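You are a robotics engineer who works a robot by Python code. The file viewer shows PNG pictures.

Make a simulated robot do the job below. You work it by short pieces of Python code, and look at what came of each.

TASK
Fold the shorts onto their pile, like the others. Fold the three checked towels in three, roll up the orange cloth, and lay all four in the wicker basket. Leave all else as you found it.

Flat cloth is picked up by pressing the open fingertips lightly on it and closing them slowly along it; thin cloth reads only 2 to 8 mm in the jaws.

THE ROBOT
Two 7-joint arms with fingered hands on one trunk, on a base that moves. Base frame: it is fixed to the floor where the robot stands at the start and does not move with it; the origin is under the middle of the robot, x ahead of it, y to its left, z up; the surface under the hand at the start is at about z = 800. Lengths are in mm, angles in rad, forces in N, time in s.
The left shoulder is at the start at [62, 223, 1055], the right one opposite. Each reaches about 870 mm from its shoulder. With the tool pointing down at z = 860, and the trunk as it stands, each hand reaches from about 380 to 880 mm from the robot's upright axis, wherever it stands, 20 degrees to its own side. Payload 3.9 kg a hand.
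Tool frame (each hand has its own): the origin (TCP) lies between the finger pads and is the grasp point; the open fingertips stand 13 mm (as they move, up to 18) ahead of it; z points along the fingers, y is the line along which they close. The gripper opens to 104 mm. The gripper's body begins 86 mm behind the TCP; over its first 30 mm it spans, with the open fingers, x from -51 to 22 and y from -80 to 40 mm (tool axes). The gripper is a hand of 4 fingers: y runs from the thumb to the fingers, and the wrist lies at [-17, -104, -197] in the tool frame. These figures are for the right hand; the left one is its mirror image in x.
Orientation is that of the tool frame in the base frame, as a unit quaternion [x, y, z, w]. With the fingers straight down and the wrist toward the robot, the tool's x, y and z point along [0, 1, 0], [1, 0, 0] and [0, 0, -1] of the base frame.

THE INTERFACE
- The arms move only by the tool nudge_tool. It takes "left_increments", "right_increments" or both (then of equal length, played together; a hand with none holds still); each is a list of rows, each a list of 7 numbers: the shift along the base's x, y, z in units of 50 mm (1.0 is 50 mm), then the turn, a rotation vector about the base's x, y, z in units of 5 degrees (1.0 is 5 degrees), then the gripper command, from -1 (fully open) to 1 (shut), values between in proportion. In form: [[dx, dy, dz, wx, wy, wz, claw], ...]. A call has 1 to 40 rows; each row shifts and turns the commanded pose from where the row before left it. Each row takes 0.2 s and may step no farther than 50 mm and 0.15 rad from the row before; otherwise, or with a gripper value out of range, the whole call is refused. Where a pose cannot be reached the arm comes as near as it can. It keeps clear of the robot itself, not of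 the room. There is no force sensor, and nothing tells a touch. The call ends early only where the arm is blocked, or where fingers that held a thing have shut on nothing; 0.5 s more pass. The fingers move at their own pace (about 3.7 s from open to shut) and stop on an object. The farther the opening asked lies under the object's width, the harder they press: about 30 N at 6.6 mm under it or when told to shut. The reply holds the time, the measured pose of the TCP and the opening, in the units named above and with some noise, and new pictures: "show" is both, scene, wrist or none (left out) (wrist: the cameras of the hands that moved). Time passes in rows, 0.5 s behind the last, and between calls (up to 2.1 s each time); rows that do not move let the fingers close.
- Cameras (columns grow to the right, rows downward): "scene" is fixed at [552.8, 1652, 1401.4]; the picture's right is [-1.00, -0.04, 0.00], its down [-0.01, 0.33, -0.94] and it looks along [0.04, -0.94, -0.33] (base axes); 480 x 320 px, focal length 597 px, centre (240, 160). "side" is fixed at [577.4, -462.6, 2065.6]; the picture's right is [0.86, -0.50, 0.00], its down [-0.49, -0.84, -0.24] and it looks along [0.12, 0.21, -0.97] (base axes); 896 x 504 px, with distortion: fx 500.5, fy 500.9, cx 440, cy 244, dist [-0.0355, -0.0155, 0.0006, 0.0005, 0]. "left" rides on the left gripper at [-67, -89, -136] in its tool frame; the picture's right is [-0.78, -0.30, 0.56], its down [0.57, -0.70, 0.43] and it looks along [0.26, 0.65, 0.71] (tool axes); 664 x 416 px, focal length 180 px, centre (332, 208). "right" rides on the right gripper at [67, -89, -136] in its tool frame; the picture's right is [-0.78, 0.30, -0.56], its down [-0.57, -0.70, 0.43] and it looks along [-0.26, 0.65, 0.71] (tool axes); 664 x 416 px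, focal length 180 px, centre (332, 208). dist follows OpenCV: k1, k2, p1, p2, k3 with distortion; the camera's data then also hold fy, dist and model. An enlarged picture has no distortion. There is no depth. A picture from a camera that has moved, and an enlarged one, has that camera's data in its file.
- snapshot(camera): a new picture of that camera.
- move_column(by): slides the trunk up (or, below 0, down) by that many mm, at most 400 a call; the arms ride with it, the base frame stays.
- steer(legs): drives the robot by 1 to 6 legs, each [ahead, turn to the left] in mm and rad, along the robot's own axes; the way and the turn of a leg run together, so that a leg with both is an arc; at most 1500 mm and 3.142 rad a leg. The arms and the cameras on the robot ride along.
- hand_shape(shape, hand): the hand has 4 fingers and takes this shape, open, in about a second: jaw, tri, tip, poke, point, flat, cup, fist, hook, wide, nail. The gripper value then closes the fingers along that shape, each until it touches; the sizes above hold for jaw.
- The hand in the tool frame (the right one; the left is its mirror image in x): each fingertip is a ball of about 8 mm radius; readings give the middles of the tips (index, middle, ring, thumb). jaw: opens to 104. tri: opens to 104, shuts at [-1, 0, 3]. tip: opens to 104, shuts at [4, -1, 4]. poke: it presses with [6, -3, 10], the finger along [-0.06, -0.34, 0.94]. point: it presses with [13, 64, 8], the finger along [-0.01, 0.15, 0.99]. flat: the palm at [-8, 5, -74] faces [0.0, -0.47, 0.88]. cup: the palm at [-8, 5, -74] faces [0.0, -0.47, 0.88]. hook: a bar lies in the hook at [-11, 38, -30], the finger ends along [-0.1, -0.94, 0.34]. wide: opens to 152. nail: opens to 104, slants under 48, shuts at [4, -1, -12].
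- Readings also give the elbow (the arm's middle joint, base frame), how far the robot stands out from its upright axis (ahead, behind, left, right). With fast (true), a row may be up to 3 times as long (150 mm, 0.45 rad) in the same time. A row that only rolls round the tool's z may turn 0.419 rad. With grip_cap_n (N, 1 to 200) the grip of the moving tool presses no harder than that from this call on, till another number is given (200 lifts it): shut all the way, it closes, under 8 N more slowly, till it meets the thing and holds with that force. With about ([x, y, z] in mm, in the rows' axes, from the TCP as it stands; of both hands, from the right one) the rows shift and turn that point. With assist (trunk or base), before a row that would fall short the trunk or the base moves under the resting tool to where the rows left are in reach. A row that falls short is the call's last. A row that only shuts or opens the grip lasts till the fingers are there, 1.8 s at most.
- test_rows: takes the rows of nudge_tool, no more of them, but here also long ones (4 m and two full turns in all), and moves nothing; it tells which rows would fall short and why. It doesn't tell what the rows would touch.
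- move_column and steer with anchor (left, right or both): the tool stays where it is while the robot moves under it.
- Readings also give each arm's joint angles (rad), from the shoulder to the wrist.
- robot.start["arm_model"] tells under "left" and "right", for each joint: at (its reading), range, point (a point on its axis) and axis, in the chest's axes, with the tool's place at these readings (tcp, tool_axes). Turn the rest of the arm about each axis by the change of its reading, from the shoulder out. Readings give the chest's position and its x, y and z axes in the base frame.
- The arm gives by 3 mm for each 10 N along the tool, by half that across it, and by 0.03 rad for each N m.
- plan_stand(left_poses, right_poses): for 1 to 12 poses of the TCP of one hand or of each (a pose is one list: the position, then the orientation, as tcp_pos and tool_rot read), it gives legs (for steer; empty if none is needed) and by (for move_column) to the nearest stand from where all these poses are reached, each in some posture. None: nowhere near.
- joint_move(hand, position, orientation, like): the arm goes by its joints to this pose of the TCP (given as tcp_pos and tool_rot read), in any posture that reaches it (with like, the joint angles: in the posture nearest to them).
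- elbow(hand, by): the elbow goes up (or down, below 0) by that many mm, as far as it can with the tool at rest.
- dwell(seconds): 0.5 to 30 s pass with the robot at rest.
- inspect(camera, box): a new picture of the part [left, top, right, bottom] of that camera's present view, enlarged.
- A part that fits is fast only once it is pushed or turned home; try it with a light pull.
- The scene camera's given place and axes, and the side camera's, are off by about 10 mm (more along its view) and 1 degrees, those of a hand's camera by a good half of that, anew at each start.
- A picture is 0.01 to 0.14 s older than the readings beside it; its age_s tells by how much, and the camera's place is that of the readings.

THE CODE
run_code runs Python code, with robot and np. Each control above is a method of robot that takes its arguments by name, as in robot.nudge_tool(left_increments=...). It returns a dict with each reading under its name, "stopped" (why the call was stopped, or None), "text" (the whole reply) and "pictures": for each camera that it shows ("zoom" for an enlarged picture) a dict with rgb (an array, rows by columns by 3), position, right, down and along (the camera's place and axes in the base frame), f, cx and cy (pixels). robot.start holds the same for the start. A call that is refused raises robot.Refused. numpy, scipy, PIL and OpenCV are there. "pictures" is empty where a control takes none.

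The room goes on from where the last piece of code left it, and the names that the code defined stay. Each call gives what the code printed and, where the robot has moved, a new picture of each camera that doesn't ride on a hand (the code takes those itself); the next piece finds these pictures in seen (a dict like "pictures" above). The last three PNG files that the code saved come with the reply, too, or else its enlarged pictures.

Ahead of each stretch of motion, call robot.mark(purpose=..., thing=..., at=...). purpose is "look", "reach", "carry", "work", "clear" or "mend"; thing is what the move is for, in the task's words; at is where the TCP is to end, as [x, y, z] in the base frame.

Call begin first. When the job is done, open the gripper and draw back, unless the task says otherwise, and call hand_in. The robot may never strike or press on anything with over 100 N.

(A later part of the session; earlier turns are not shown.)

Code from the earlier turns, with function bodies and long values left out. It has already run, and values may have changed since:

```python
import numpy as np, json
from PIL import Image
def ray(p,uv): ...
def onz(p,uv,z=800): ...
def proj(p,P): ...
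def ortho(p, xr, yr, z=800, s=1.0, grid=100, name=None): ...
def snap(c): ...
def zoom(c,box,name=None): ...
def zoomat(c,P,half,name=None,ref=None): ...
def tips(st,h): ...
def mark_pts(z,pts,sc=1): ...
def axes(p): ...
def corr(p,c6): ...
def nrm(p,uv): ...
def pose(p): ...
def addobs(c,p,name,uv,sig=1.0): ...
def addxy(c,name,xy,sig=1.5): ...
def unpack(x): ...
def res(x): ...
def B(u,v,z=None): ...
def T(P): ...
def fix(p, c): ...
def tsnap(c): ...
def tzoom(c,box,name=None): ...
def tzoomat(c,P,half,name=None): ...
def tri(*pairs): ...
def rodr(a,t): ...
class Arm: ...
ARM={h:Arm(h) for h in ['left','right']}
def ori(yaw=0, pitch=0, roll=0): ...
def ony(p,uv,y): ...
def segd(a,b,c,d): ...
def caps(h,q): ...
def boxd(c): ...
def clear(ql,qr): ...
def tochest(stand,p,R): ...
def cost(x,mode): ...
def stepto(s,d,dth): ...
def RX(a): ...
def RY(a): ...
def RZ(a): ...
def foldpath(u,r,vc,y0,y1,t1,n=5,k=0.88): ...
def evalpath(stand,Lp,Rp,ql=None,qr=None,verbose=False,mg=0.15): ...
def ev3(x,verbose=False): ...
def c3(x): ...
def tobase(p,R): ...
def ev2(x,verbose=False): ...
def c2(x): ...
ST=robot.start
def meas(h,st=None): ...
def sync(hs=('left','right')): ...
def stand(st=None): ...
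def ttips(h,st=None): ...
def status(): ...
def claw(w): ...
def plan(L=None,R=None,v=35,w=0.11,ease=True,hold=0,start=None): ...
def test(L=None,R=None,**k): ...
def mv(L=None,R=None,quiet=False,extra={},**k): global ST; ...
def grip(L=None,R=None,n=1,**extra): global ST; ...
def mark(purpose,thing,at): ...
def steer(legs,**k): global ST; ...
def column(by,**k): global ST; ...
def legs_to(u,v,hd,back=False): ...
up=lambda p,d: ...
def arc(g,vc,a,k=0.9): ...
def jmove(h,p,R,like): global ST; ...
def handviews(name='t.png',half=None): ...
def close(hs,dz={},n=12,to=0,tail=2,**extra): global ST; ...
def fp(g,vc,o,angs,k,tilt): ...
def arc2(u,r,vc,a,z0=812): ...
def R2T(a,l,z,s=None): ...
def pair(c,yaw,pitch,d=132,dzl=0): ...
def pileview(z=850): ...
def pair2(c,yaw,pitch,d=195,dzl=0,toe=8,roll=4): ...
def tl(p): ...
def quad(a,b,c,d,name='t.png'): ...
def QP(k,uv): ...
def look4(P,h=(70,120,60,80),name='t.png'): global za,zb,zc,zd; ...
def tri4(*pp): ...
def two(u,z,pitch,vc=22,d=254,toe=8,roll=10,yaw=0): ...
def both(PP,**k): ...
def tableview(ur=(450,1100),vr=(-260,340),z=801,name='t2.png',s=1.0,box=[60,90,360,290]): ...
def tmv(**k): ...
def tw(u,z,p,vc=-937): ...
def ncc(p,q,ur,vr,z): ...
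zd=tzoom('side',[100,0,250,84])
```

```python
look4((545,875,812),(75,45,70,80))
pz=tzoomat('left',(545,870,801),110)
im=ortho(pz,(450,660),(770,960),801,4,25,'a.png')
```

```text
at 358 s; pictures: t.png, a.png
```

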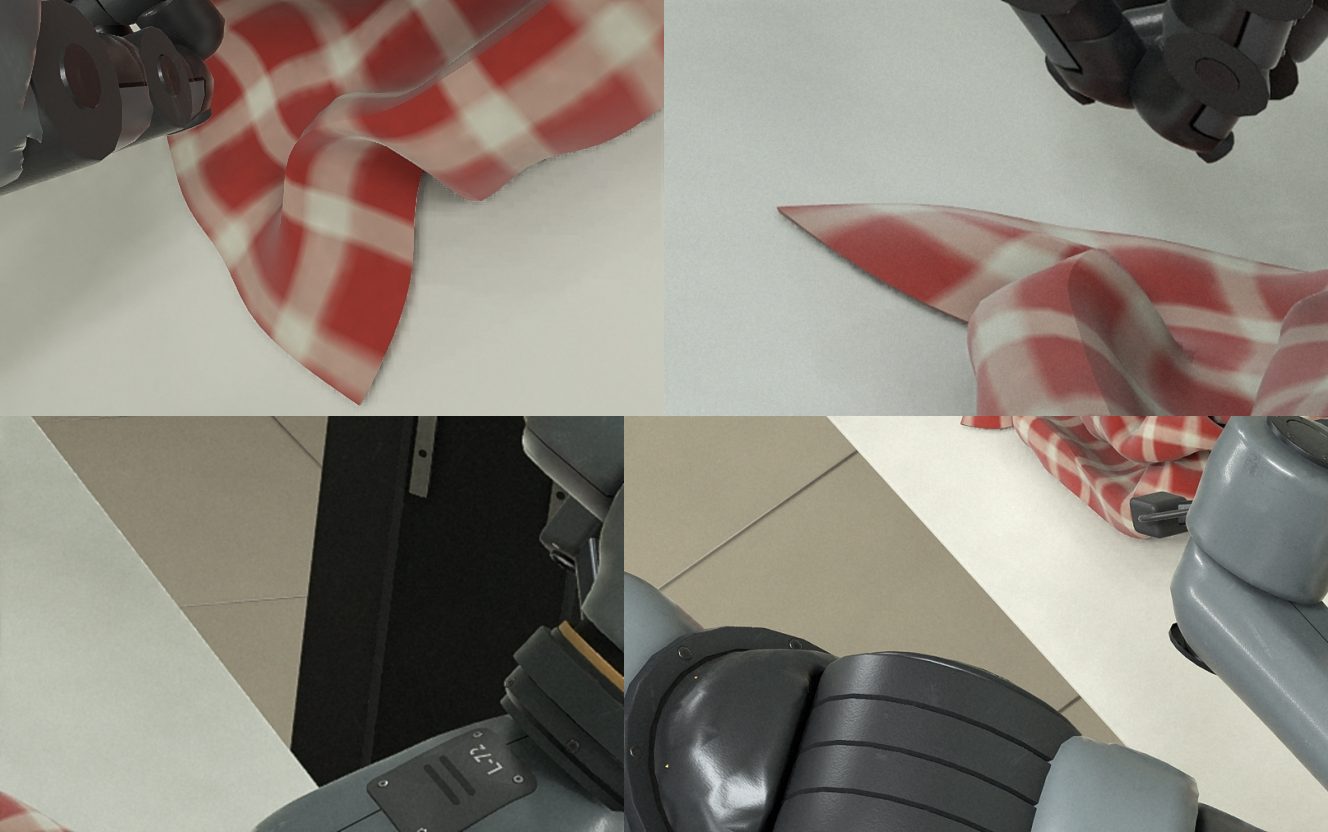

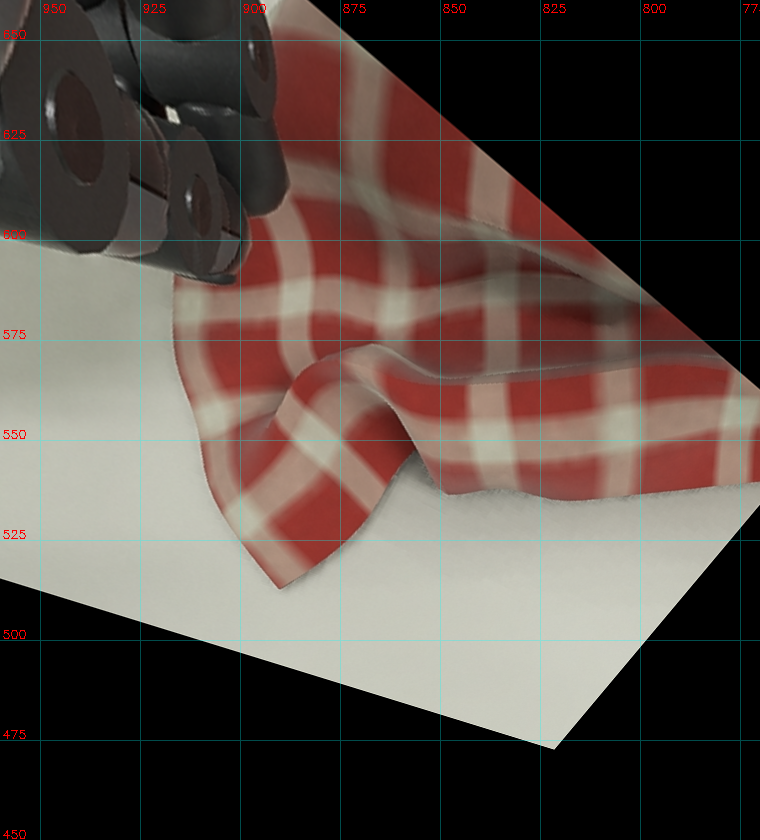

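```python
tri4((360,404),(778,208)); tri4((345,96),(1095,250)); tri4((330,215),(1025,255)); tri4((490,125),(1010,345))
```

```text
[513.3 894.3 788.8] [2.1, 2.1]
[560.1 858.6 820.7] [2.4, 2.4]
[548.2 879.9 801. ] [1.3, 1.3]
[544.6 836.8 806.8] [2.3, 2.3]
at 358 s; pictures: none, as the robot has not moved
```

```python
mark('mend','red checked towel',(561,862,807))
mv(L=[((563,868,850),ori(0,5,0),48),((561,862,835),ori(0,5,0),48)],v=5,ease=False,quiet=True)
mv(L=[((561,862,808),ori(0,5,0),48)],v=12)
print(np.round(ttips('left'),1))
look4((561,862,812),(75,45,70,80))
```

```text
t 361.3 stand [ 183.2  254.2   40.4 1325.6] stopped None
left [562.  861.8 812.4] err [ 1.  -0.2  4.4] rot err 0.3 w 47.9 q [ 0.73  0.58 -0.89  0.9   1.47 -0.56 -0.66] tipz [810.3 811.4 815.7 807.2]
right [680.2 441.5 960.7] err [-0.6 -1.3  0.7] rot err 0.2 w 29.1 q [ 0.01  0.79 -0.65  2.18 -0.01 -1.12  1.01] tipz [960.8 959.3 962.6 954.3]
[[593.  852.7 810.3]
 [593.8 873.1 811.4]
 [594.1 893.7 815.7]
 [529.  861.6 807.2]]
at 362 s; pictures: scene, side, t.png
```

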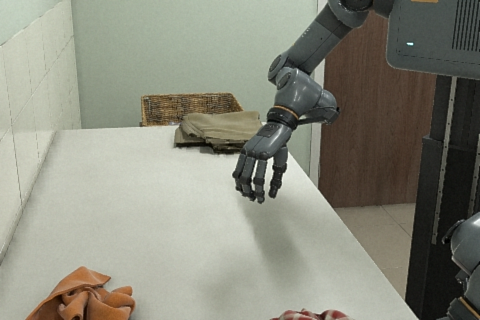

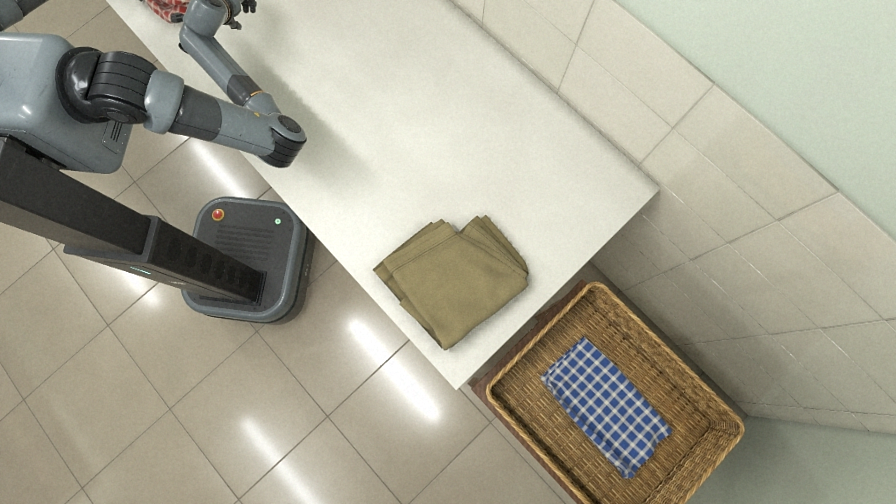

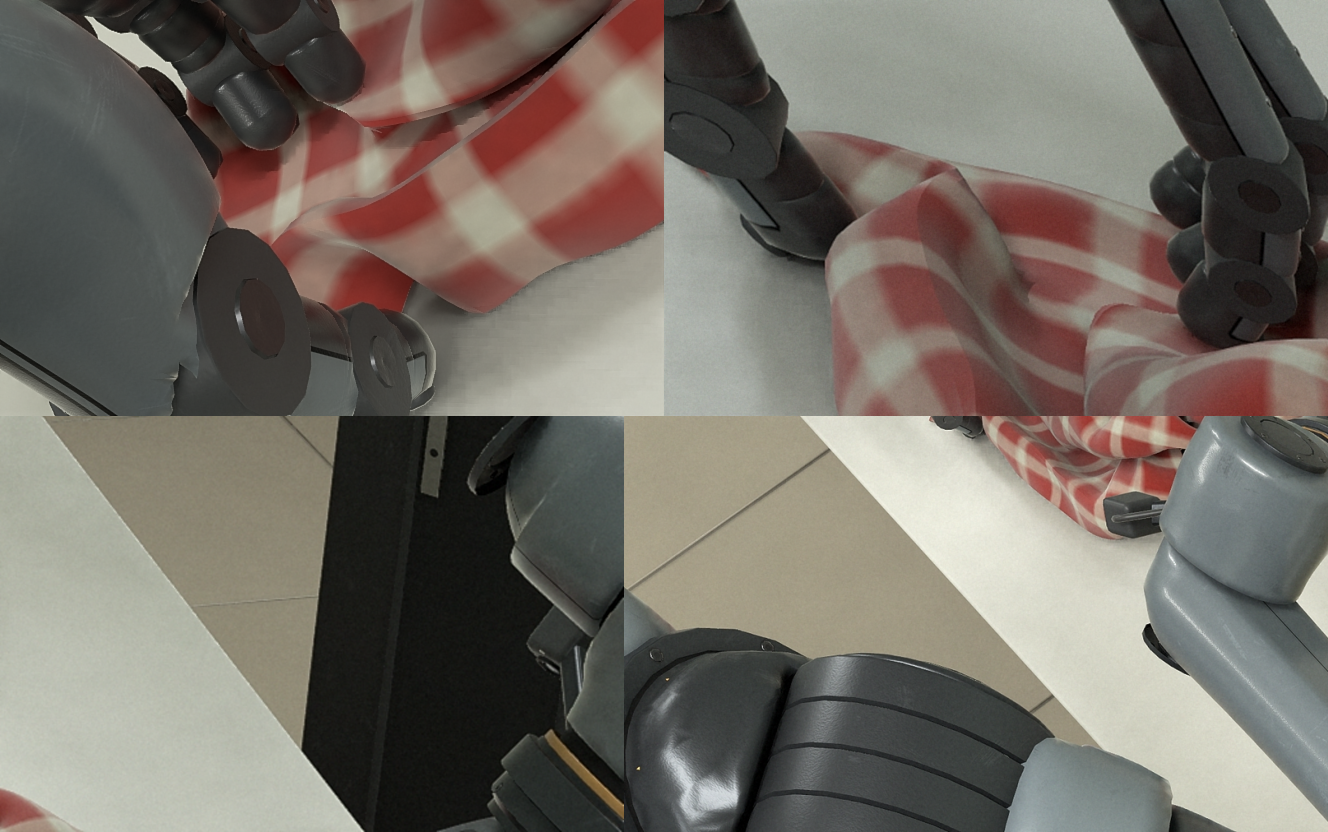

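```python
close(['left'],{'left':[0,8,2.5]},n=10)
print(np.round(ttips('left'),1)); print(ST['left_fingertips'])
look4((561,868,812),(75,45,70,80))
```

```text
t 365.6 stand [ 184.3  255.8   40.4 1325.3] stopped None
left [561.1 869.8 811. ] err [ 0.1 -0.2  0.5] rot err 0.2 w 8.4 q [ 0.74  0.57 -0.87  0.86  1.5  -0.57 -0.71] tipz [809.  809.7 810.4 811.7]
right [681.  442.6 960.2] err [ 0.2 -0.1  0.2] rot err 0.1 w 29.1 q [ 0.01  0.79 -0.65  2.18 -0.01 -1.12  1.01] tipz [960.2 958.8 962.  953.8]
[[574.8 861.9 809. ]
 [573.2 880.4 809.7]
 [569.  899.7 810.4]
 [560.5 867.4 811.7]]
[[-8.0, 13.5, 3.2], [10.5, 12.0, 2.4], [29.8, 7.9, 1.3], [-2.4, -0.5, -0.7]]
at 366 s; pictures: scene, side, t.png
```

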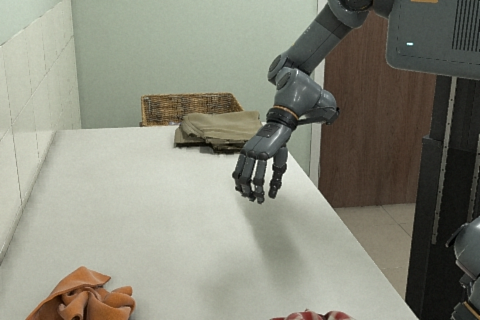

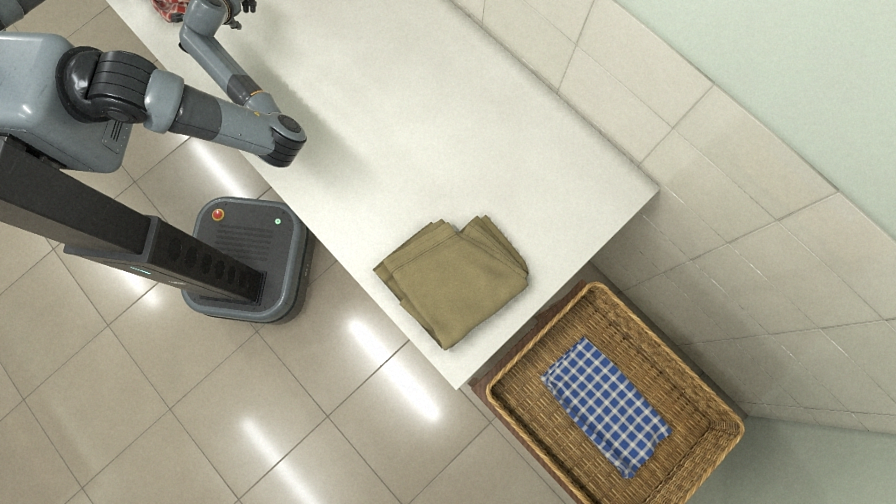

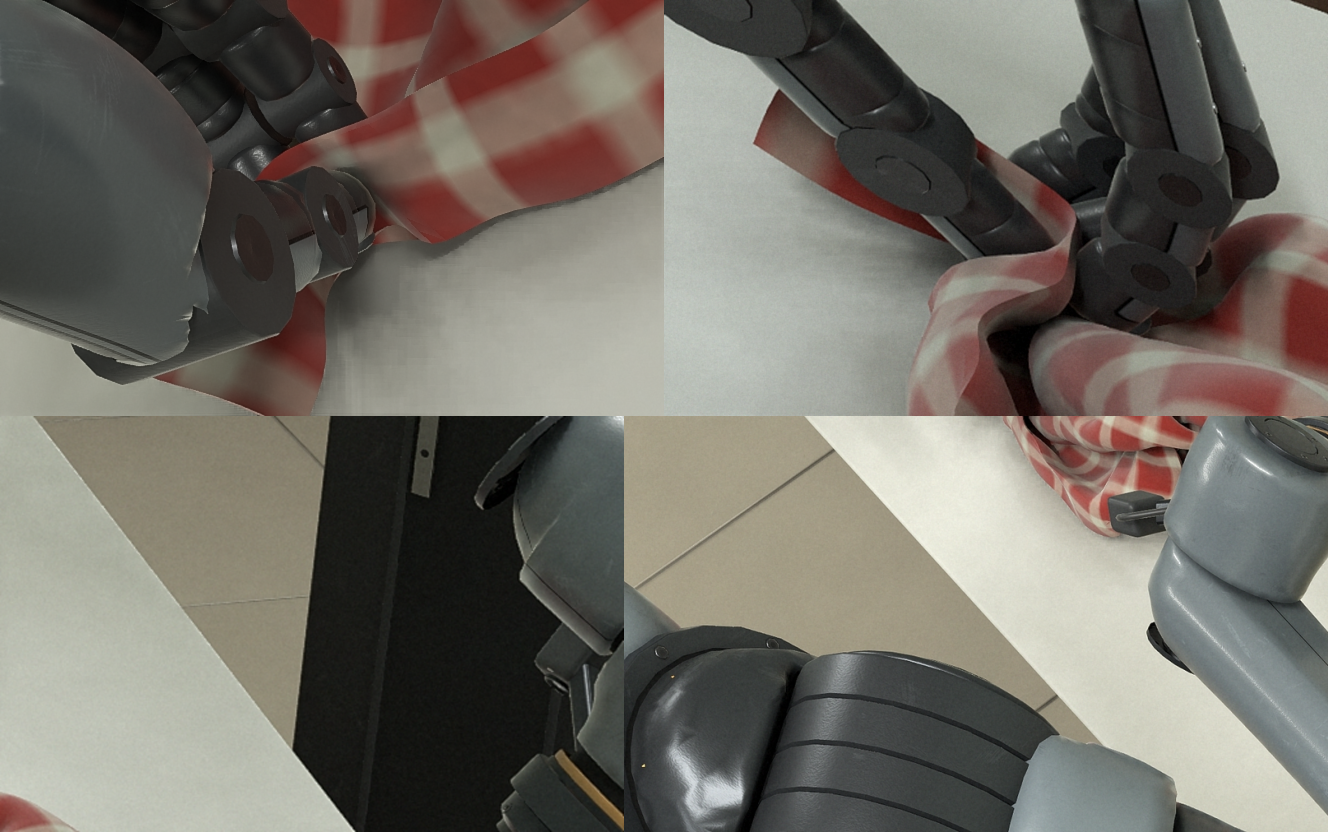

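```python
mark('carry','red checked towel',R2T(570,70,1405))
hd=stand()[2]
Lp=[((575,850,900),ori(5,5,0),0),(R2T(640,130,1150),ori(20,12,-5),0),(R2T(570,70,1405),ori(hd-10,22,-10),0)]
Rp=[(R2T(505,-185,985),ori(hd,8,12),36),(R2T(520,-185,1070),ori(hd,5,45),36),(R2T(540,-160,1160),ori(hd,0,85),36)]
ok=tmv(L=Lp,R=Rp,v=40,hold=3)
handviews()
```

```text
21 rows: every row is in reach
left fingertips at the last pose, as now bent (base frame): [[424.0, 790.0, 1409.0], [412.0, 804.0, 1405.0], [396.0, 816.0, 1402.0], [410.0, 785.0, 1406.0]]
right fingertips at the last pose, as now bent (base frame): [[586.0, 647.0, 1169.0], [587.0, 646.0, 1149.0], [592.0, 643.0, 1129.0], [559.0, 609.0, 1160.0]]
t 369.9 stand [ 184.5  256.    40.4 1324.9] stopped None
left [ 572.7  678.8 1405.2] err [-0.3  0.2  0.2] rot err 0.1 w 8.1 q [ 1.15  0.96 -0.48  2.18  0.93 -1.51  1.06] tipz [1408.6 1405.8 1402.1 1405.2]
right [ 699.2  484.5 1160.2] err [-0.   0.5  0.2] rot err 0.2 w 33.9 q [-0.02  0.8  -0.01  2.07  1.87 -0.67  0.58] tipz [1168.6 1148.8 1128.5 1160. ]
at 370 s; pictures: scene, side, t.png
```

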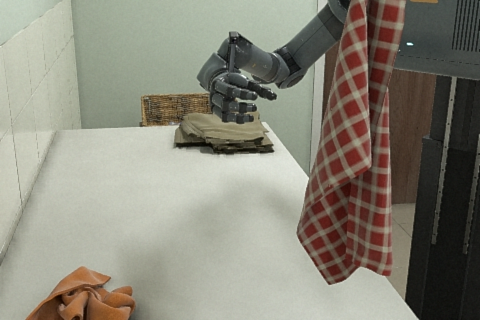

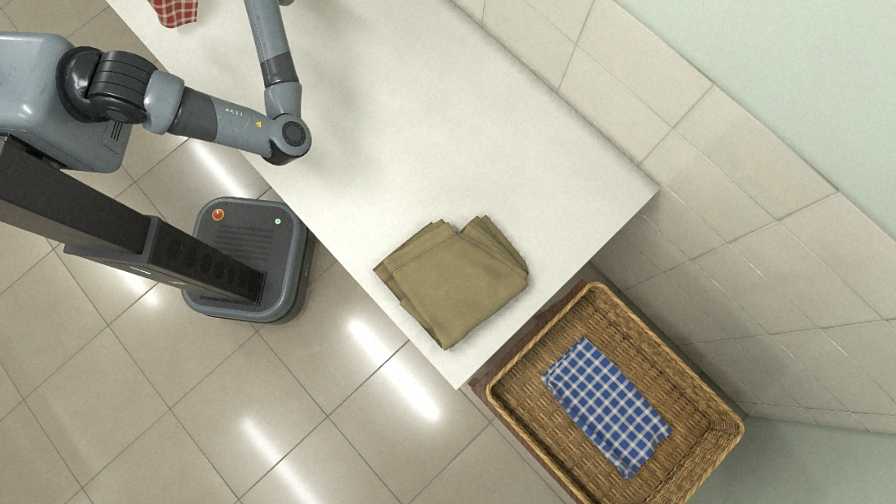

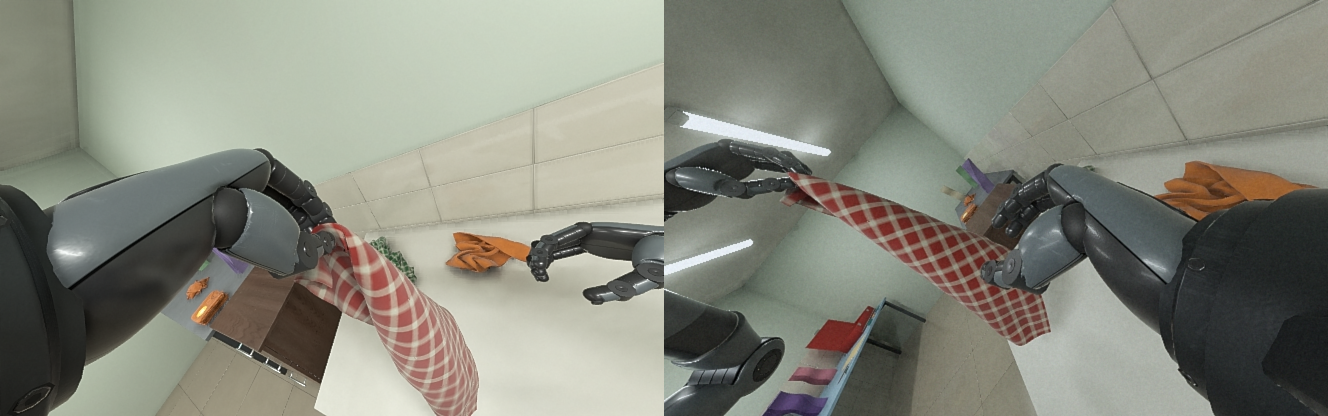

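```python
z1=tzoom('scene',[250,0,450,300],'a.png')
z2=tzoom('right',[110,150,400,360],'b.png')
print(onz(tsnap('scene'),(370,165),1000))
```

```text
[ 460.92   419.953 1000.   ]
at 373 s; pictures: a.png, b.png
```

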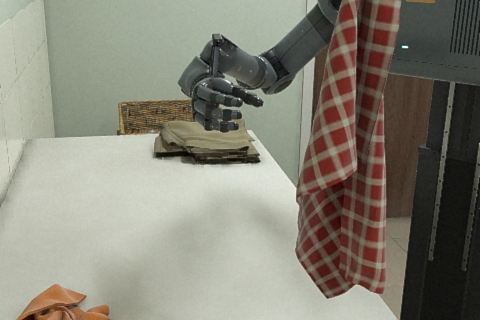

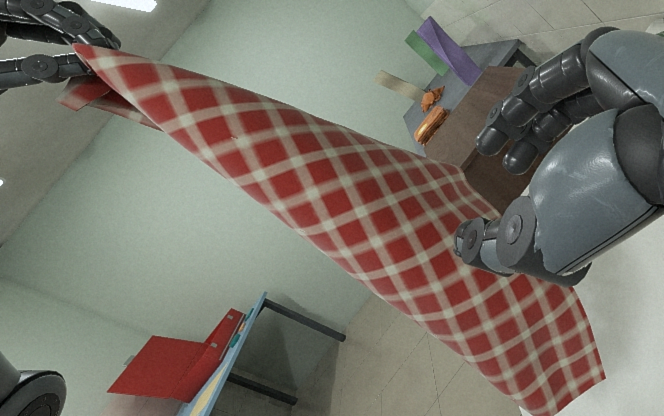

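```python
zc=tzoom('scene',[270,100,420,200],'a.png')
zc2=tzoom('scene',[270,0,420,100],'b.png')
za=tzoom('left',[280,200,520,416],'c.png')
print(onz(zc,(300,200),1000))
```

```text
[ 467.983  403.632 1000.   ]
at 376 s; pictures: a.png, b.png, c.png
```

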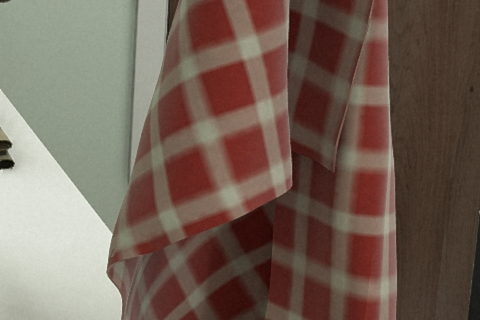

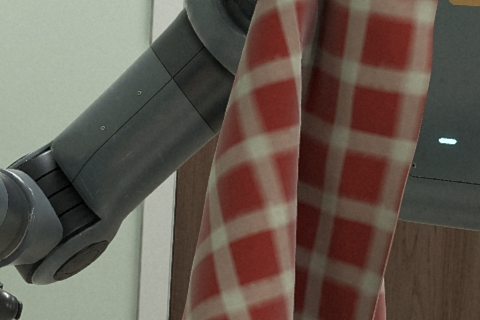

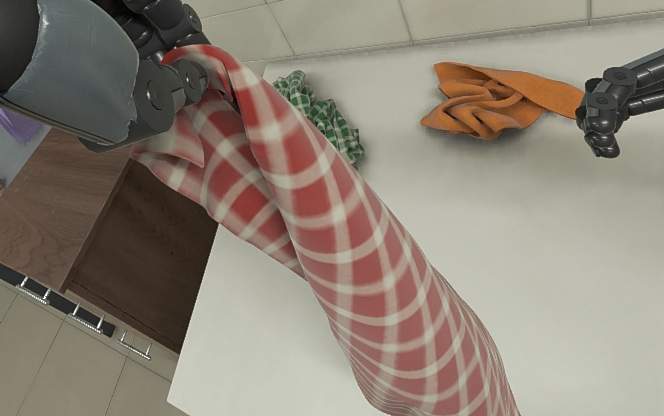

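```python
def onv(p,uv,v):
    X0=onz(p,uv,800); C=np.array(p['position']); d=X0-C; return C+d*(v-C[1])/d[1]
for uv in [(333,172),(375,0),(292,188),(108,265),(395,200)]: print(np.round(onv(zc,uv,700)))
ql=np.array(ST['left_joint angles']); qr=np.array(ST['right_joint angles']); s_=stand()
for a_,l_ in ((570,70),(640,70),(680,0),(640,150)):
    for y_ in (40,60,80,100):
        best=[]
        for p_ in (0,15,30):
            for r_ in (0,-20,-40,-60):
                q,e=ARM['left'].ik(*tochest(s_,R2T(a_,l_,1400),ori(hd+y_,p_,r_)),ql)
                best.append((round(float(e),1),p_,r_))
        print(a_,l_,y_,[b for b in best if b[0]<2])
```

```text
[ 573.  700. 1123.]
[ 560.  700. 1204.]
[ 593.  700. 1116.]
[ 679.  700. 1083.]
[ 541.  700. 1107.]
570 70 40 [(0.0, 0, 0), (0.1, 0, -20), (0.2, 0, -40), (0.0, 0, -60), (0.1, 15, 0), (0.2, 15, -20), (0.5, 15, -40), (0.0, 15, -60), (0.0, 30, 0), (0.2, 30, -20), (0.0, 30, -40), (0.0, 30, -60)]
570 70 60 [(0.0, 0, 0), (0.0, 0, -20), (0.5, 0, -40), (0.1, 0, -60), (0.0, 15, 0), (0.3, 15, -20), (0.0, 15, -40), (0.1, 15, -60), (0.2, 30, 0), (0.0, 30, -20), (0.0, 30, -40), (0.2, 30, -60)]
570 70 80 [(0.0, 0, 0), (0.1, 0, -20), (0.2, 0, -40), (0.0, 15, 0), (0.0, 15, -20), (0.0, 15, -40), (0.1, 30, 0), (0.0, 30, -20), (0.3, 30, -40), (0.0, 30, -60)]
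570 70 100 [(0.2, 0, 0), (0.0, 0, -20), (0.0, 15, -20), (0.1, 15, -40), (0.1, 30, -20), (0.6, 30, -40)]
640 70 40 [(0.3, 0, 0), (0.0, 0, -20), (0.2, 0, -40), (0.0, 0, -60), (0.0, 15, 0), (0.1, 15, -20), (0.5, 15, -40), (0.0, 15, -60), (0.4, 30, 0), (0.0, 30, -20), (0.0, 30, -40), (0.0, 30, -60)]
640 70 60 [(0.1, 0, 0), (0.0, 0, -20), (0.0, 0, -40), (0.3, 0, -60), (0.0, 15, 0), (0.0, 15, -20), (0.0, 15, -40), (0.2, 15, -60), (0.1, 30, 0), (0.0, 30, -20), (0.0, 30, -40), (0.2, 30, -60)]
640 70 80 [(0.5, 0, 0), (0.1, 0, -20), (0.0, 0, -40), (1.9, 0, -60), (0.1, 15, 0), (0.0, 15, -20), (0.0, 15, -40), (0.0, 15, -60), (0.0, 30, 0), (0.0, 30, -20), (0.0, 30, -40), (0.0, 30, -60)]
640 70 100 [(0.2, 0, -20), (0.5, 15, -20), (0.0, 15, -40), (0.1, 30, -20), (0.0, 30, -40), (0.2, 30, -60)]
680 0 40 [(0.1, 0, 0), (0.0, 0, -20), (0.0, 0, -40), (0.0, 0, -60), (0.1, 15, 0), (0.0, 15, -20), (0.0, 15, -40), (0.0, 15, -60), (0.6, 30, 0), (0.0, 30, -20), (0.0, 30, -40), (0.0, 30, -60)]
680 0 60 [(0.0, 0, -20), (0.0, 0, -40), (0.0, 0, -60), (0.2, 15, 0), (0.2, 15, -20), (0.0, 15, -40), (0.0, 15, -60), (0.1, 30, 0), (0.0, 30, -20), (0.3, 30, -40), (0.4, 30, -60)]
680 0 80 [(0.4, 0, -20), (0.0, 0, -40), (0.0, 0, -60), (0.1, 15, -20), (0.2, 15, -40), (0.0, 15, -60), (0.1, 30, -20), (0.1, 30, -40), (0.2, 30, -60)]
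680 0 100 [(0.2, 0, -40), (0.1, 15, -40), (0.1, 15, -60), (0.2, 30, -40), (0.4, 30, -60)]
640 150 40 [(0.2, 0, 0), (0.0, 0, -20), (0.3, 0, -40), (0.0, 0, -60), (0.3, 15, 0), (0.3, 15, -20), (0.3, 15, -40), (0.0, 15, -60), (0.0, 30, 0), (0.0, 30, -20), (0.0, 30, -40), (0.0, 30, -60)]
640 150 60 [(0.1, 0, 0), (0.5, 0, -20), (0.0, 0, -40), (0.3, 0, -60), (0.5, 15, 0), (0.2, 15, -20), (0.0, 15, -40), (0.2, 15, -60), (0.4, 30, 0), (0.4, 30, -20), (0.1, 30, -40), (0.2, 30, -60)]
640 150 80 [(0.4, 0, 0), (0.3, 0, -20), (0.4, 0, -40), (0.0, 0, -60), (0.1, 15, 0), (0.0, 15, -20), (0.0, 15, -40), (0.0, 15, -60), (0.1, 30, 0), (0.0, 30, -20), (0.0, 30, -40), (0.0, 30, -60)]
640 150 100 [(0.1, 0, 0), (0.0, 0, -20), (0.0, 15, -20), (0.1, 15, -40), (0.1, 30, -20), (0.0, 30, -40)]
at 376 s; pictures: none, as the robot has not moved
```

```python
mark('carry','red checked towel',(815,290,1405))
steer([(0,-40.4)])
hd=stand()[2]
Lp=[(R2T(600,55,1405),ori(hd+35,18,-18),0),(R2T(630,40,1405),ori(hd+78,15,-22),0)]
Rp=[(R2T(520,-140,1150),ori(hd-18,0,88),36),(R2T(500,-115,1140),ori(hd-38,0,90),36)]
ok=tmv(L=Lp,R=Rp,v=30,w=0.12,hold=2)
look4(R2T(610,20,1125),(110,120,60,70))
```

```text
t 378.4 stand [ 184.7  256.8   -0.3 1325. ] stopped None
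left [ 754.9  323.5 1404.4] err [0. 0. 0.] rot err 0.0 w 8.1 q [ 1.15  0.96 -0.48  2.18  0.93 -1.51  1.06] tipz [1407.8 1405.  1401.3 1404.4]
right [ 723.5   93.8 1160.3] err [0. 0. 0.] rot err 0.0 w 33.9 q [-0.02  0.8  -0.01  2.07  1.87 -0.67  0.58] tipz [1168.7 1148.9 1128.6 1160.1]
16 rows: every row is in reach
left fingertips at the last pose, as now bent (base frame): [[738.0, 477.0, 1409.0], [721.0, 478.0, 1402.0], [702.0, 475.0, 1396.0], [730.0, 463.0, 1407.0]]
right fingertips at the last pose, as now bent (base frame): [[661.0, 278.0, 1149.0], [662.0, 278.0, 1129.0], [660.0, 274.0, 1108.0], [614.0, 300.0, 1140.0]]
t 382.3 stand [ 184.4  255.3   -0.3 1325. ] stopped None
left [ 814.7  292.6 1405.5] err [-0.2 -0.8  0.5] rot err 0.2 w 7.6 q [ 2.14  0.57 -1.61  1.43  1.38 -2.02  2.49] tipz [1408.9 1402.7 1395.7 1406.3]
right [ 684.3  138.1 1140.4] err [ 0.2 -1.   0.4] rot err 0.4 w 33.9 q [-0.5  -0.   -0.39  2.36  0.15 -0.34  1.28] tipz [1149.4 1129.5 1108.8 1140.2]
at 384 s; pictures: scene, side, t.png
```

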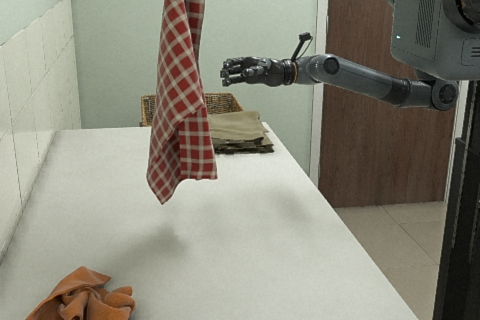

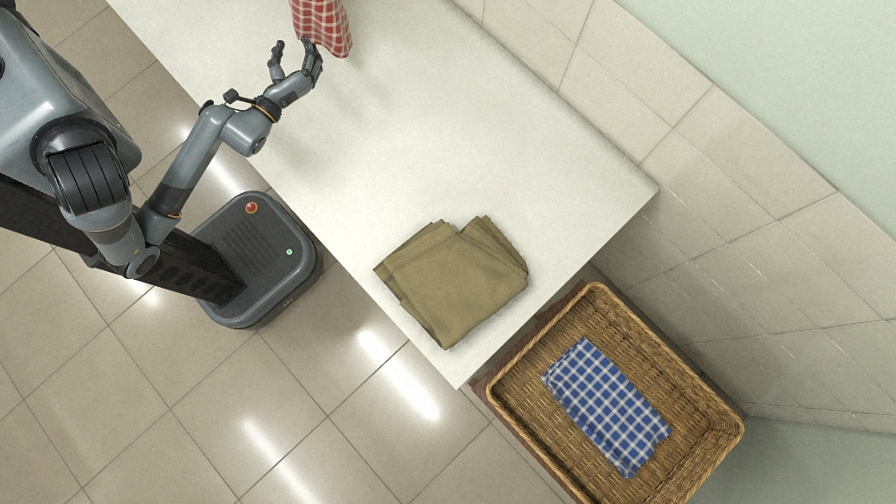

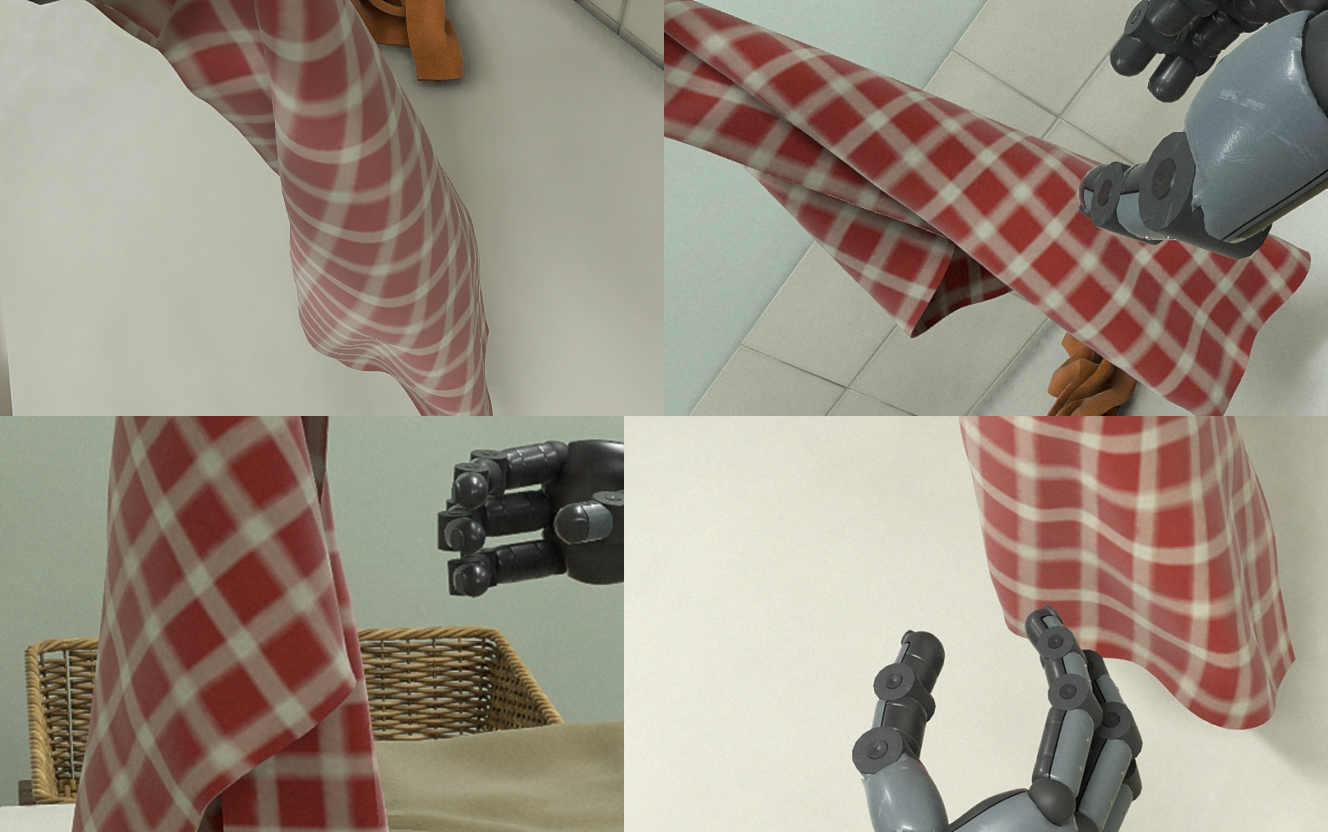

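```python
zb=tzoomat('right',(810,300,1140),60,'a.png')
zc=tzoomat('scene',(810,300,1150),60,'b.png')
za=tzoomat('left',(800,300,1250),70,'c.png')
print(np.round(zb['position']),np.round(za['position']))
```

```text
[ 526.   85. 1211.] [ 801.  176. 1517.]
at 385 s; pictures: a.png, b.png, c.png
```

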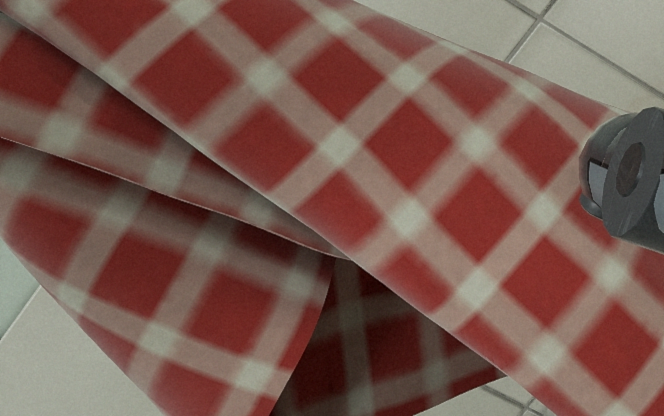

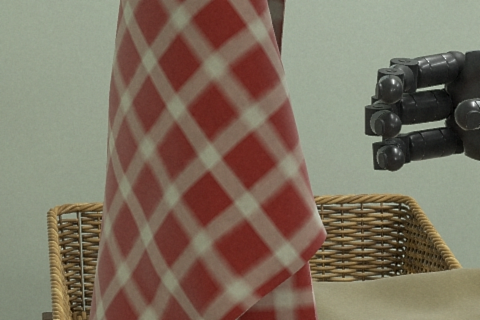

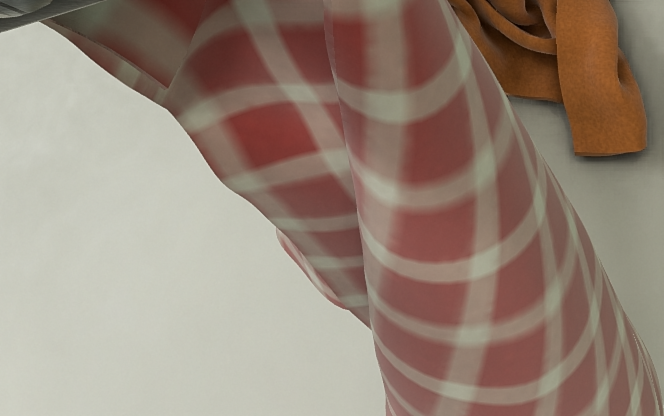

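```python
ims=[]
for i in range(4):
    ims.append(tzoomat('right',(810,300,1140),90)['rgb'])
Image.fromarray(np.vstack([np.hstack(ims[:2]),np.hstack(ims[2:])])).save('a.png')
look4((800,310,1120),(110,70,50,70))
```

```text
at 385 s; pictures: a.png, t.png
```

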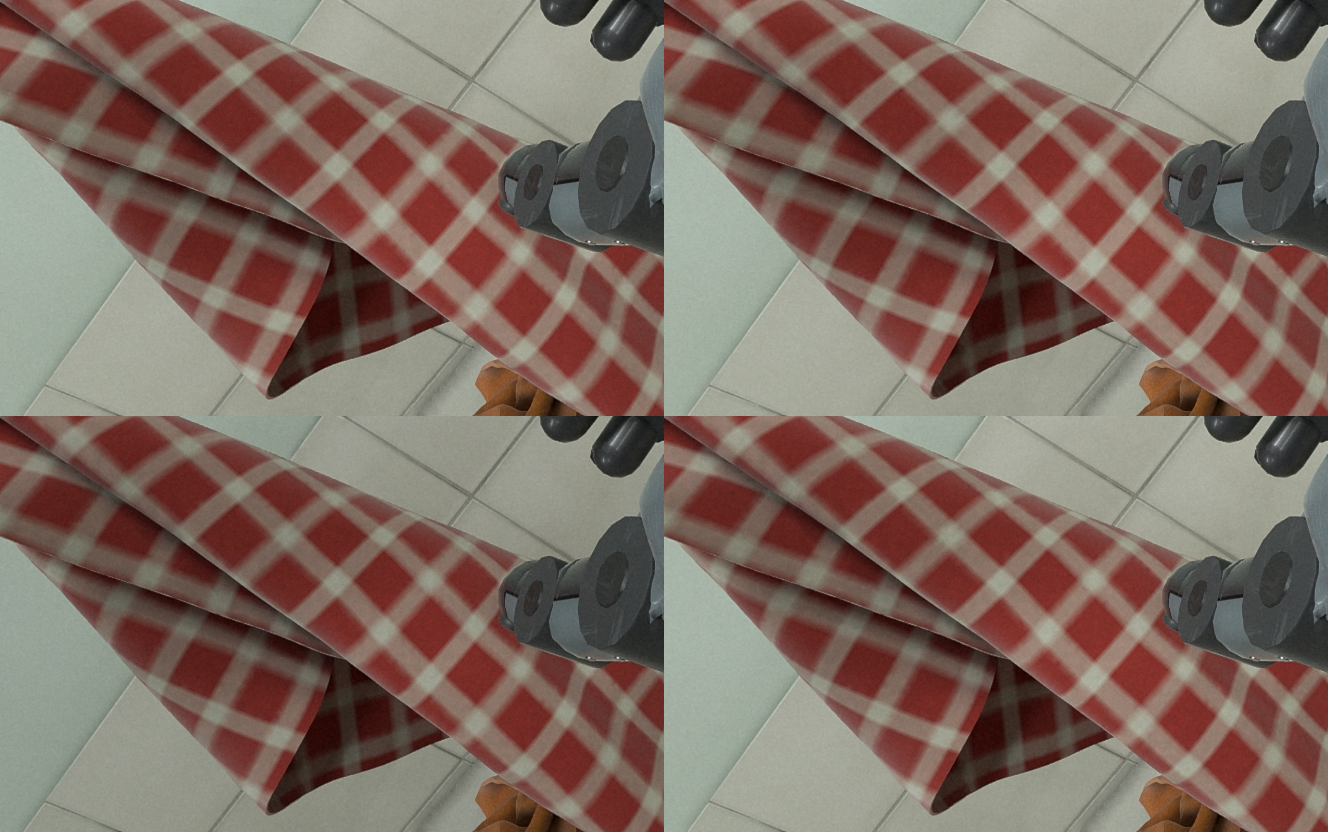

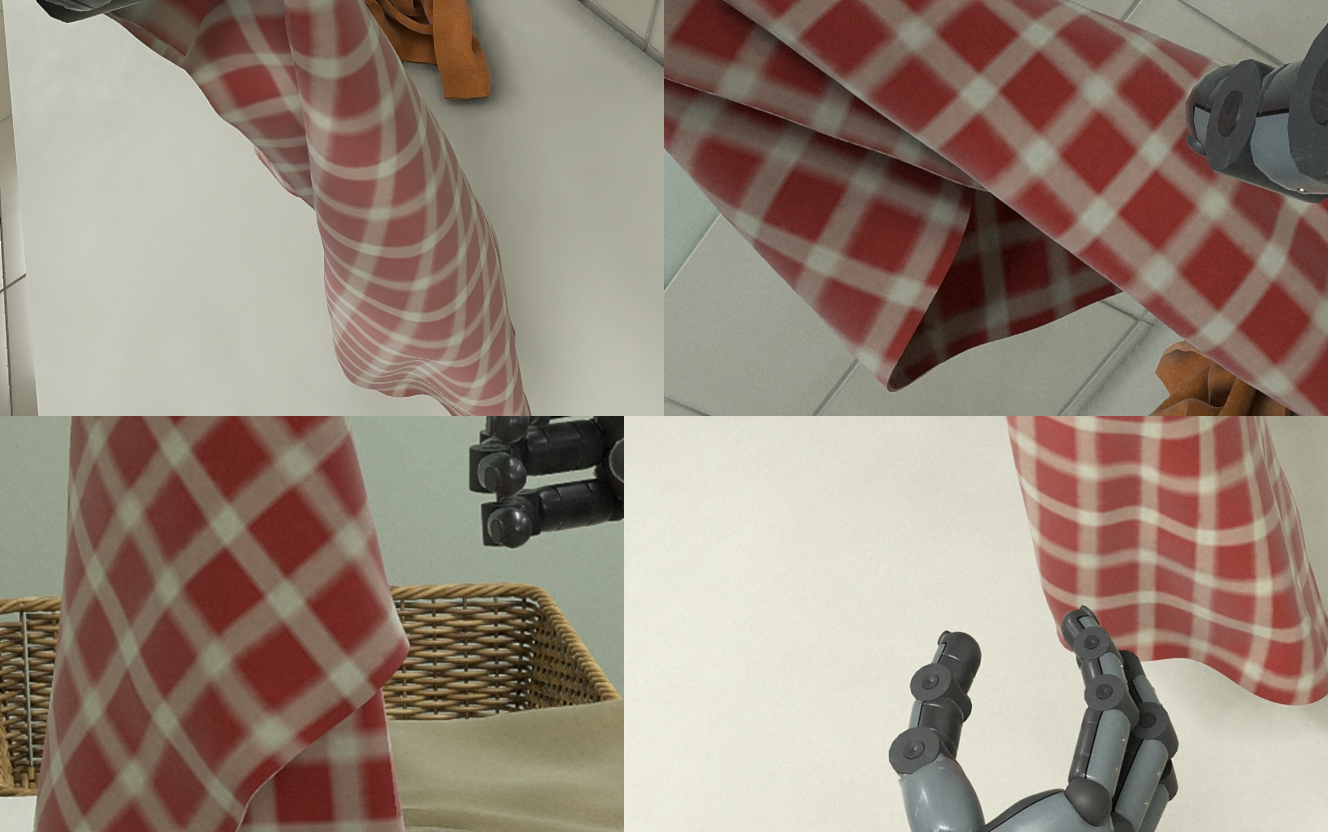

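```python
def qk(uv): return (0 if uv[0]<664 else 1) if uv[1]<416 else (2 if uv[0]<624 else 3)
def tricurve(A,Bc):
    Z=[za,zb,zc,zd]; Bc=np.array(Bc,float); s=np.linspace(0,len(Bc)-1,40*len(Bc)); Bi=np.stack([np.interp(s,range(len(Bc)),Bc[:,k]) for k in (0,1)],1)
    kb=qk(Bc[0]); out=[]
    for a in A:
        ka=qk(a); best=min(((tri((Z[ka],QP(ka,a)),(Z[kb],QP(kb,b))),tuple(b)) for b in Bi),key=lambda x:x[0][1][0])
        print(a,np.round(best[0][0]),best[0][1],np.round(best[1])); out.append(best[0][0])
    return np.array(out)
tri4((892,388),(409,648))
print('flap'); fl=tricurve([(664,80),(760,110),(860,145),(940,176),(982,188)],[(187,68),(205,95),(222,120),(245,135),(262,152),(285,180),(310,203)])
print('long'); lg=tricurve([(730,0),(860,98),(982,188),(1120,292),(1280,410)],[(290,0),(303,100),(312,200),(324,270),(330,340),(350,385)])
```

```text
[ 773.4  368.  1122.6] [4.6, 4.6]
flap
(664, 80) [ 782.  311. 1241.] [0.0, 0.0] [253. 143.]
(760, 110) [ 785.  307. 1212.] [0.0, 0.0] [277. 171.]
(860, 145) [ 789.  304. 1178.] [0.1, 0.1] [301. 195.]
(940, 176) [ 792.  306. 1149.] [3.0, 3.0] [310. 203.]
(982, 188) [ 794.  308. 1134.] [6.8, 6.8] [310. 203.]
long
(730, 0) [ 800.  287. 1241.] [0.1, 0.1] [309. 167.]
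(860, 98) [ 791.  289. 1188.] [0.0, 0.0] [315. 215.]
(982, 188) [ 783.  292. 1136.] [0.1, 0.1] [320. 249.]
(1120, 292) [ 774.  295. 1074.] [0.1, 0.1] [325. 283.]
(1280, 410) [ 760.  296. 1002.] [0.0, 0.0] [328. 322.]
at 385 s; pictures: none, as the robot has not moved
```

```python
print(ARM['left'].lim.T)
for lp in [((820,250,1405),ori(98,15,-20)),((820,250,1405),ori(98,15,-10)),((800,280,1405),ori(98,10,-5)),((800,280,1405),ori(90,10,5)),((820,220,1405),ori(95,15,-15))]:
    print(lp[0],end=' '); test(L=[(*lp,0)])
for P,y_ in [((805,305,1160),-60),((805,305,1160),-70),((805,305,1160),-80),((810,260,1160),-70),((810,260,1160),-80)]:
    print(P,y_,end=' '); test(R=[(np.array(P)-RZ(y_+90).apply([50,0,-40]),ori(y_,0,90),30),(P,ori(y_,0,90),30)])
```

```text
[[-1.152 -0.401 -2.566  0.035 -2.862 -2.007 -3.002]
 [ 2.967  2.566  2.566  2.513  2.862  2.007  3.002]]
(820, 250, 1405) 5 rows: left hand would fall short: row 4, 5 (row 4: the arm would meet the robot's body; short by 8.0 mm and 0.07 rad; the last pose is in reach with the trunk moved by 150.0 mm; with assist the robot looks for a place from which the rows are in reach)
left fingertips at the last pose, as now bent (base frame): [[748.0, 437.0, 1409.0], [731.0, 432.0, 1402.0], [714.0, 423.0, 1397.0], [744.0, 423.0, 1407.0]]
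(820, 250, 1405) 6 rows: left hand would fall short: row 4, 5, 6 (row 4: the arm would meet the robot's body; short by 8.0 mm and 0.087 rad; no clear posture reaches the last pose from here; it does with the base 100.0 mm ahead and 0.0 to the left and the trunk moved by 150.0; it does with the tool turned by [0.175, -0.471, -0.14] rad about the base axes; with assist the robot looks for a place from which the rows are in reach)
left fingertips at the last pose, as now bent (base frame): [[748.0, 438.0, 1407.0], [730.0, 432.0, 1404.0], [713.0, 422.0, 1402.0], [744.0, 423.0, 1407.0]]
(800, 280, 1405) 7 rows: left hand would fall short: row 5, 6 (row 5: the arm would meet the robot's body; short by 2.0 mm and 0.052 rad; the last pose is in reach with the trunk moved by 150.0 mm; with assist the robot looks for a place from which the rows are in reach)
left fingertips at the last pose, as now bent (base frame): [[722.0, 462.0, 1405.0], [704.0, 456.0, 1404.0], [687.0, 445.0, 1404.0], [718.0, 448.0, 1407.0]]
(800, 280, 1405) 7 rows: left hand would fall short: row 5, 6 (row 5: the arm would meet the robot's body; short by 3.0 mm and 0.087 rad; the last pose is in reach with the trunk moved by 150.0 mm; with assist the robot looks for a place from which the rows are in reach)
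left fingertips at the last pose, as now bent (base frame): [[723.0, 462.0, 1404.0], [705.0, 457.0, 1406.0], [687.0, 449.0, 1409.0], [718.0, 448.0, 1407.0]]
(820, 220, 1405) 5 rows: left hand would fall short: row 3, 4, 5 (row 3: the arm would meet the robot's body; short by 6.0 mm and 0.035 rad; no clear posture reaches the last pose from here; it does with the base 100.0 mm ahead and 0.0 to the left and the trunk moved by 150.0; it does with the tool turned by [0.157, -0.489, -0.14] rad about the base axes; with assist the robot looks for a place from which the rows are in reach)
left fingertips at the last pose, as now bent (base frame): [[755.0, 408.0, 1408.0], [738.0, 403.0, 1403.0], [721.0, 395.0, 1399.0], [751.0, 394.0, 1407.0]]
(805, 305, 1160) -60 9 rows: every row is in reach
right fingertips at the last pose, as now bent (base frame): [[738.0, 458.0, 1169.0], [739.0, 457.0, 1149.0], [736.0, 454.0, 1128.0], [702.0, 496.0, 1160.0]]
(805, 305, 1160) -70 9 rows: every row is in reach
right fingertips at the last pose, as now bent (base frame): [[735.0, 455.0, 1169.0], [735.0, 454.0, 1149.0], [732.0, 452.0, 1128.0], [706.0, 498.0, 1160.0]]
(805, 305, 1160) -80 10 rows: right hand would fall short: row 7 (row 7: the arm would meet the robot's body; short by 9.0 mm and 0.052 rad; another posture of the arm reaches the last pose; with assist the robot looks for a place from which the rows are in reach)
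right fingertips at the last pose, as now bent (base frame): [[731.0, 452.0, 1169.0], [732.0, 451.0, 1149.0], [728.0, 450.0, 1128.0], [710.0, 500.0, 1160.0]]
(810, 260, 1160) -70 9 rows: every row is in reach
right fingertips at the last pose, as now bent (base frame): [[750.0, 412.0, 1169.0], [750.0, 411.0, 1149.0], [747.0, 409.0, 1128.0], [721.0, 455.0, 1160.0]]
(810, 260, 1160) -80 10 rows: every row is in reach
right fingertips at the last pose, as now bent (base frame): [[746.0, 409.0, 1169.0], [747.0, 408.0, 1149.0], [743.0, 407.0, 1128.0], [725.0, 457.0, 1160.0]]
at 385 s; pictures: scene, side
```

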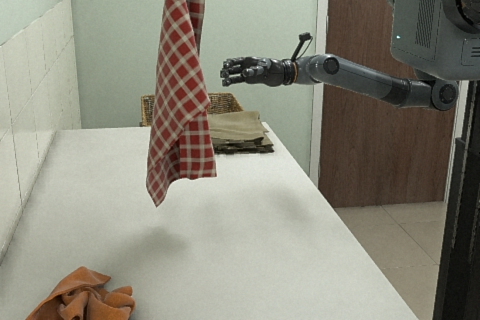

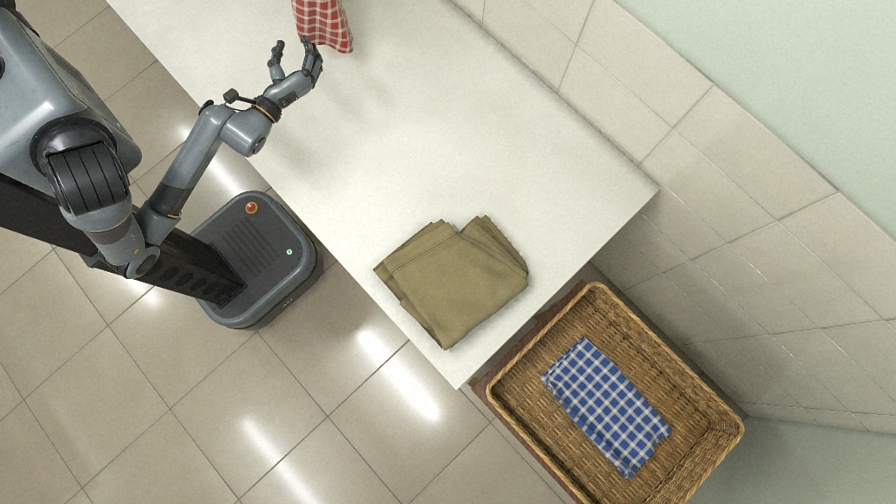

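```python
mark('reach','red checked towel',(808,309,1165))
ok=tmv(R=[((700,225,1185),ori(-55,0,90),24),((738,288,1205),ori(-68,0,90),24)],v=30)
look4((795,305,1170),(110,90,50,70))
```

```text
8 rows: every row is in reach
right fingertips at the last pose, as now bent (base frame): [[674.0, 424.0, 1214.0], [675.0, 423.0, 1194.0], [671.0, 421.0, 1173.0], [644.0, 466.0, 1205.0]]
t 389.0 stand [ 184.7  255.5   -0.3 1324.9] stopped None
left [ 814.6  291.8 1405.4] err [-0.3 -1.6  0.4] rot err 0.2 w 7.6 q [ 2.15  0.57 -1.61  1.43  1.38 -2.02  2.49] tipz [1408.8 1402.6 1395.6 1406.2]
right [ 738.8  286.3 1204.5] err [ 0.8 -1.7 -0.5] rot err 0.1 w 22.4 q [ 0.2  -0.01 -0.87  1.78 -1.3  -1.24  2.78] tipz [1213.6 1193.7 1173.3 1204.1]
at 389 s; pictures: scene, side, t.png
```

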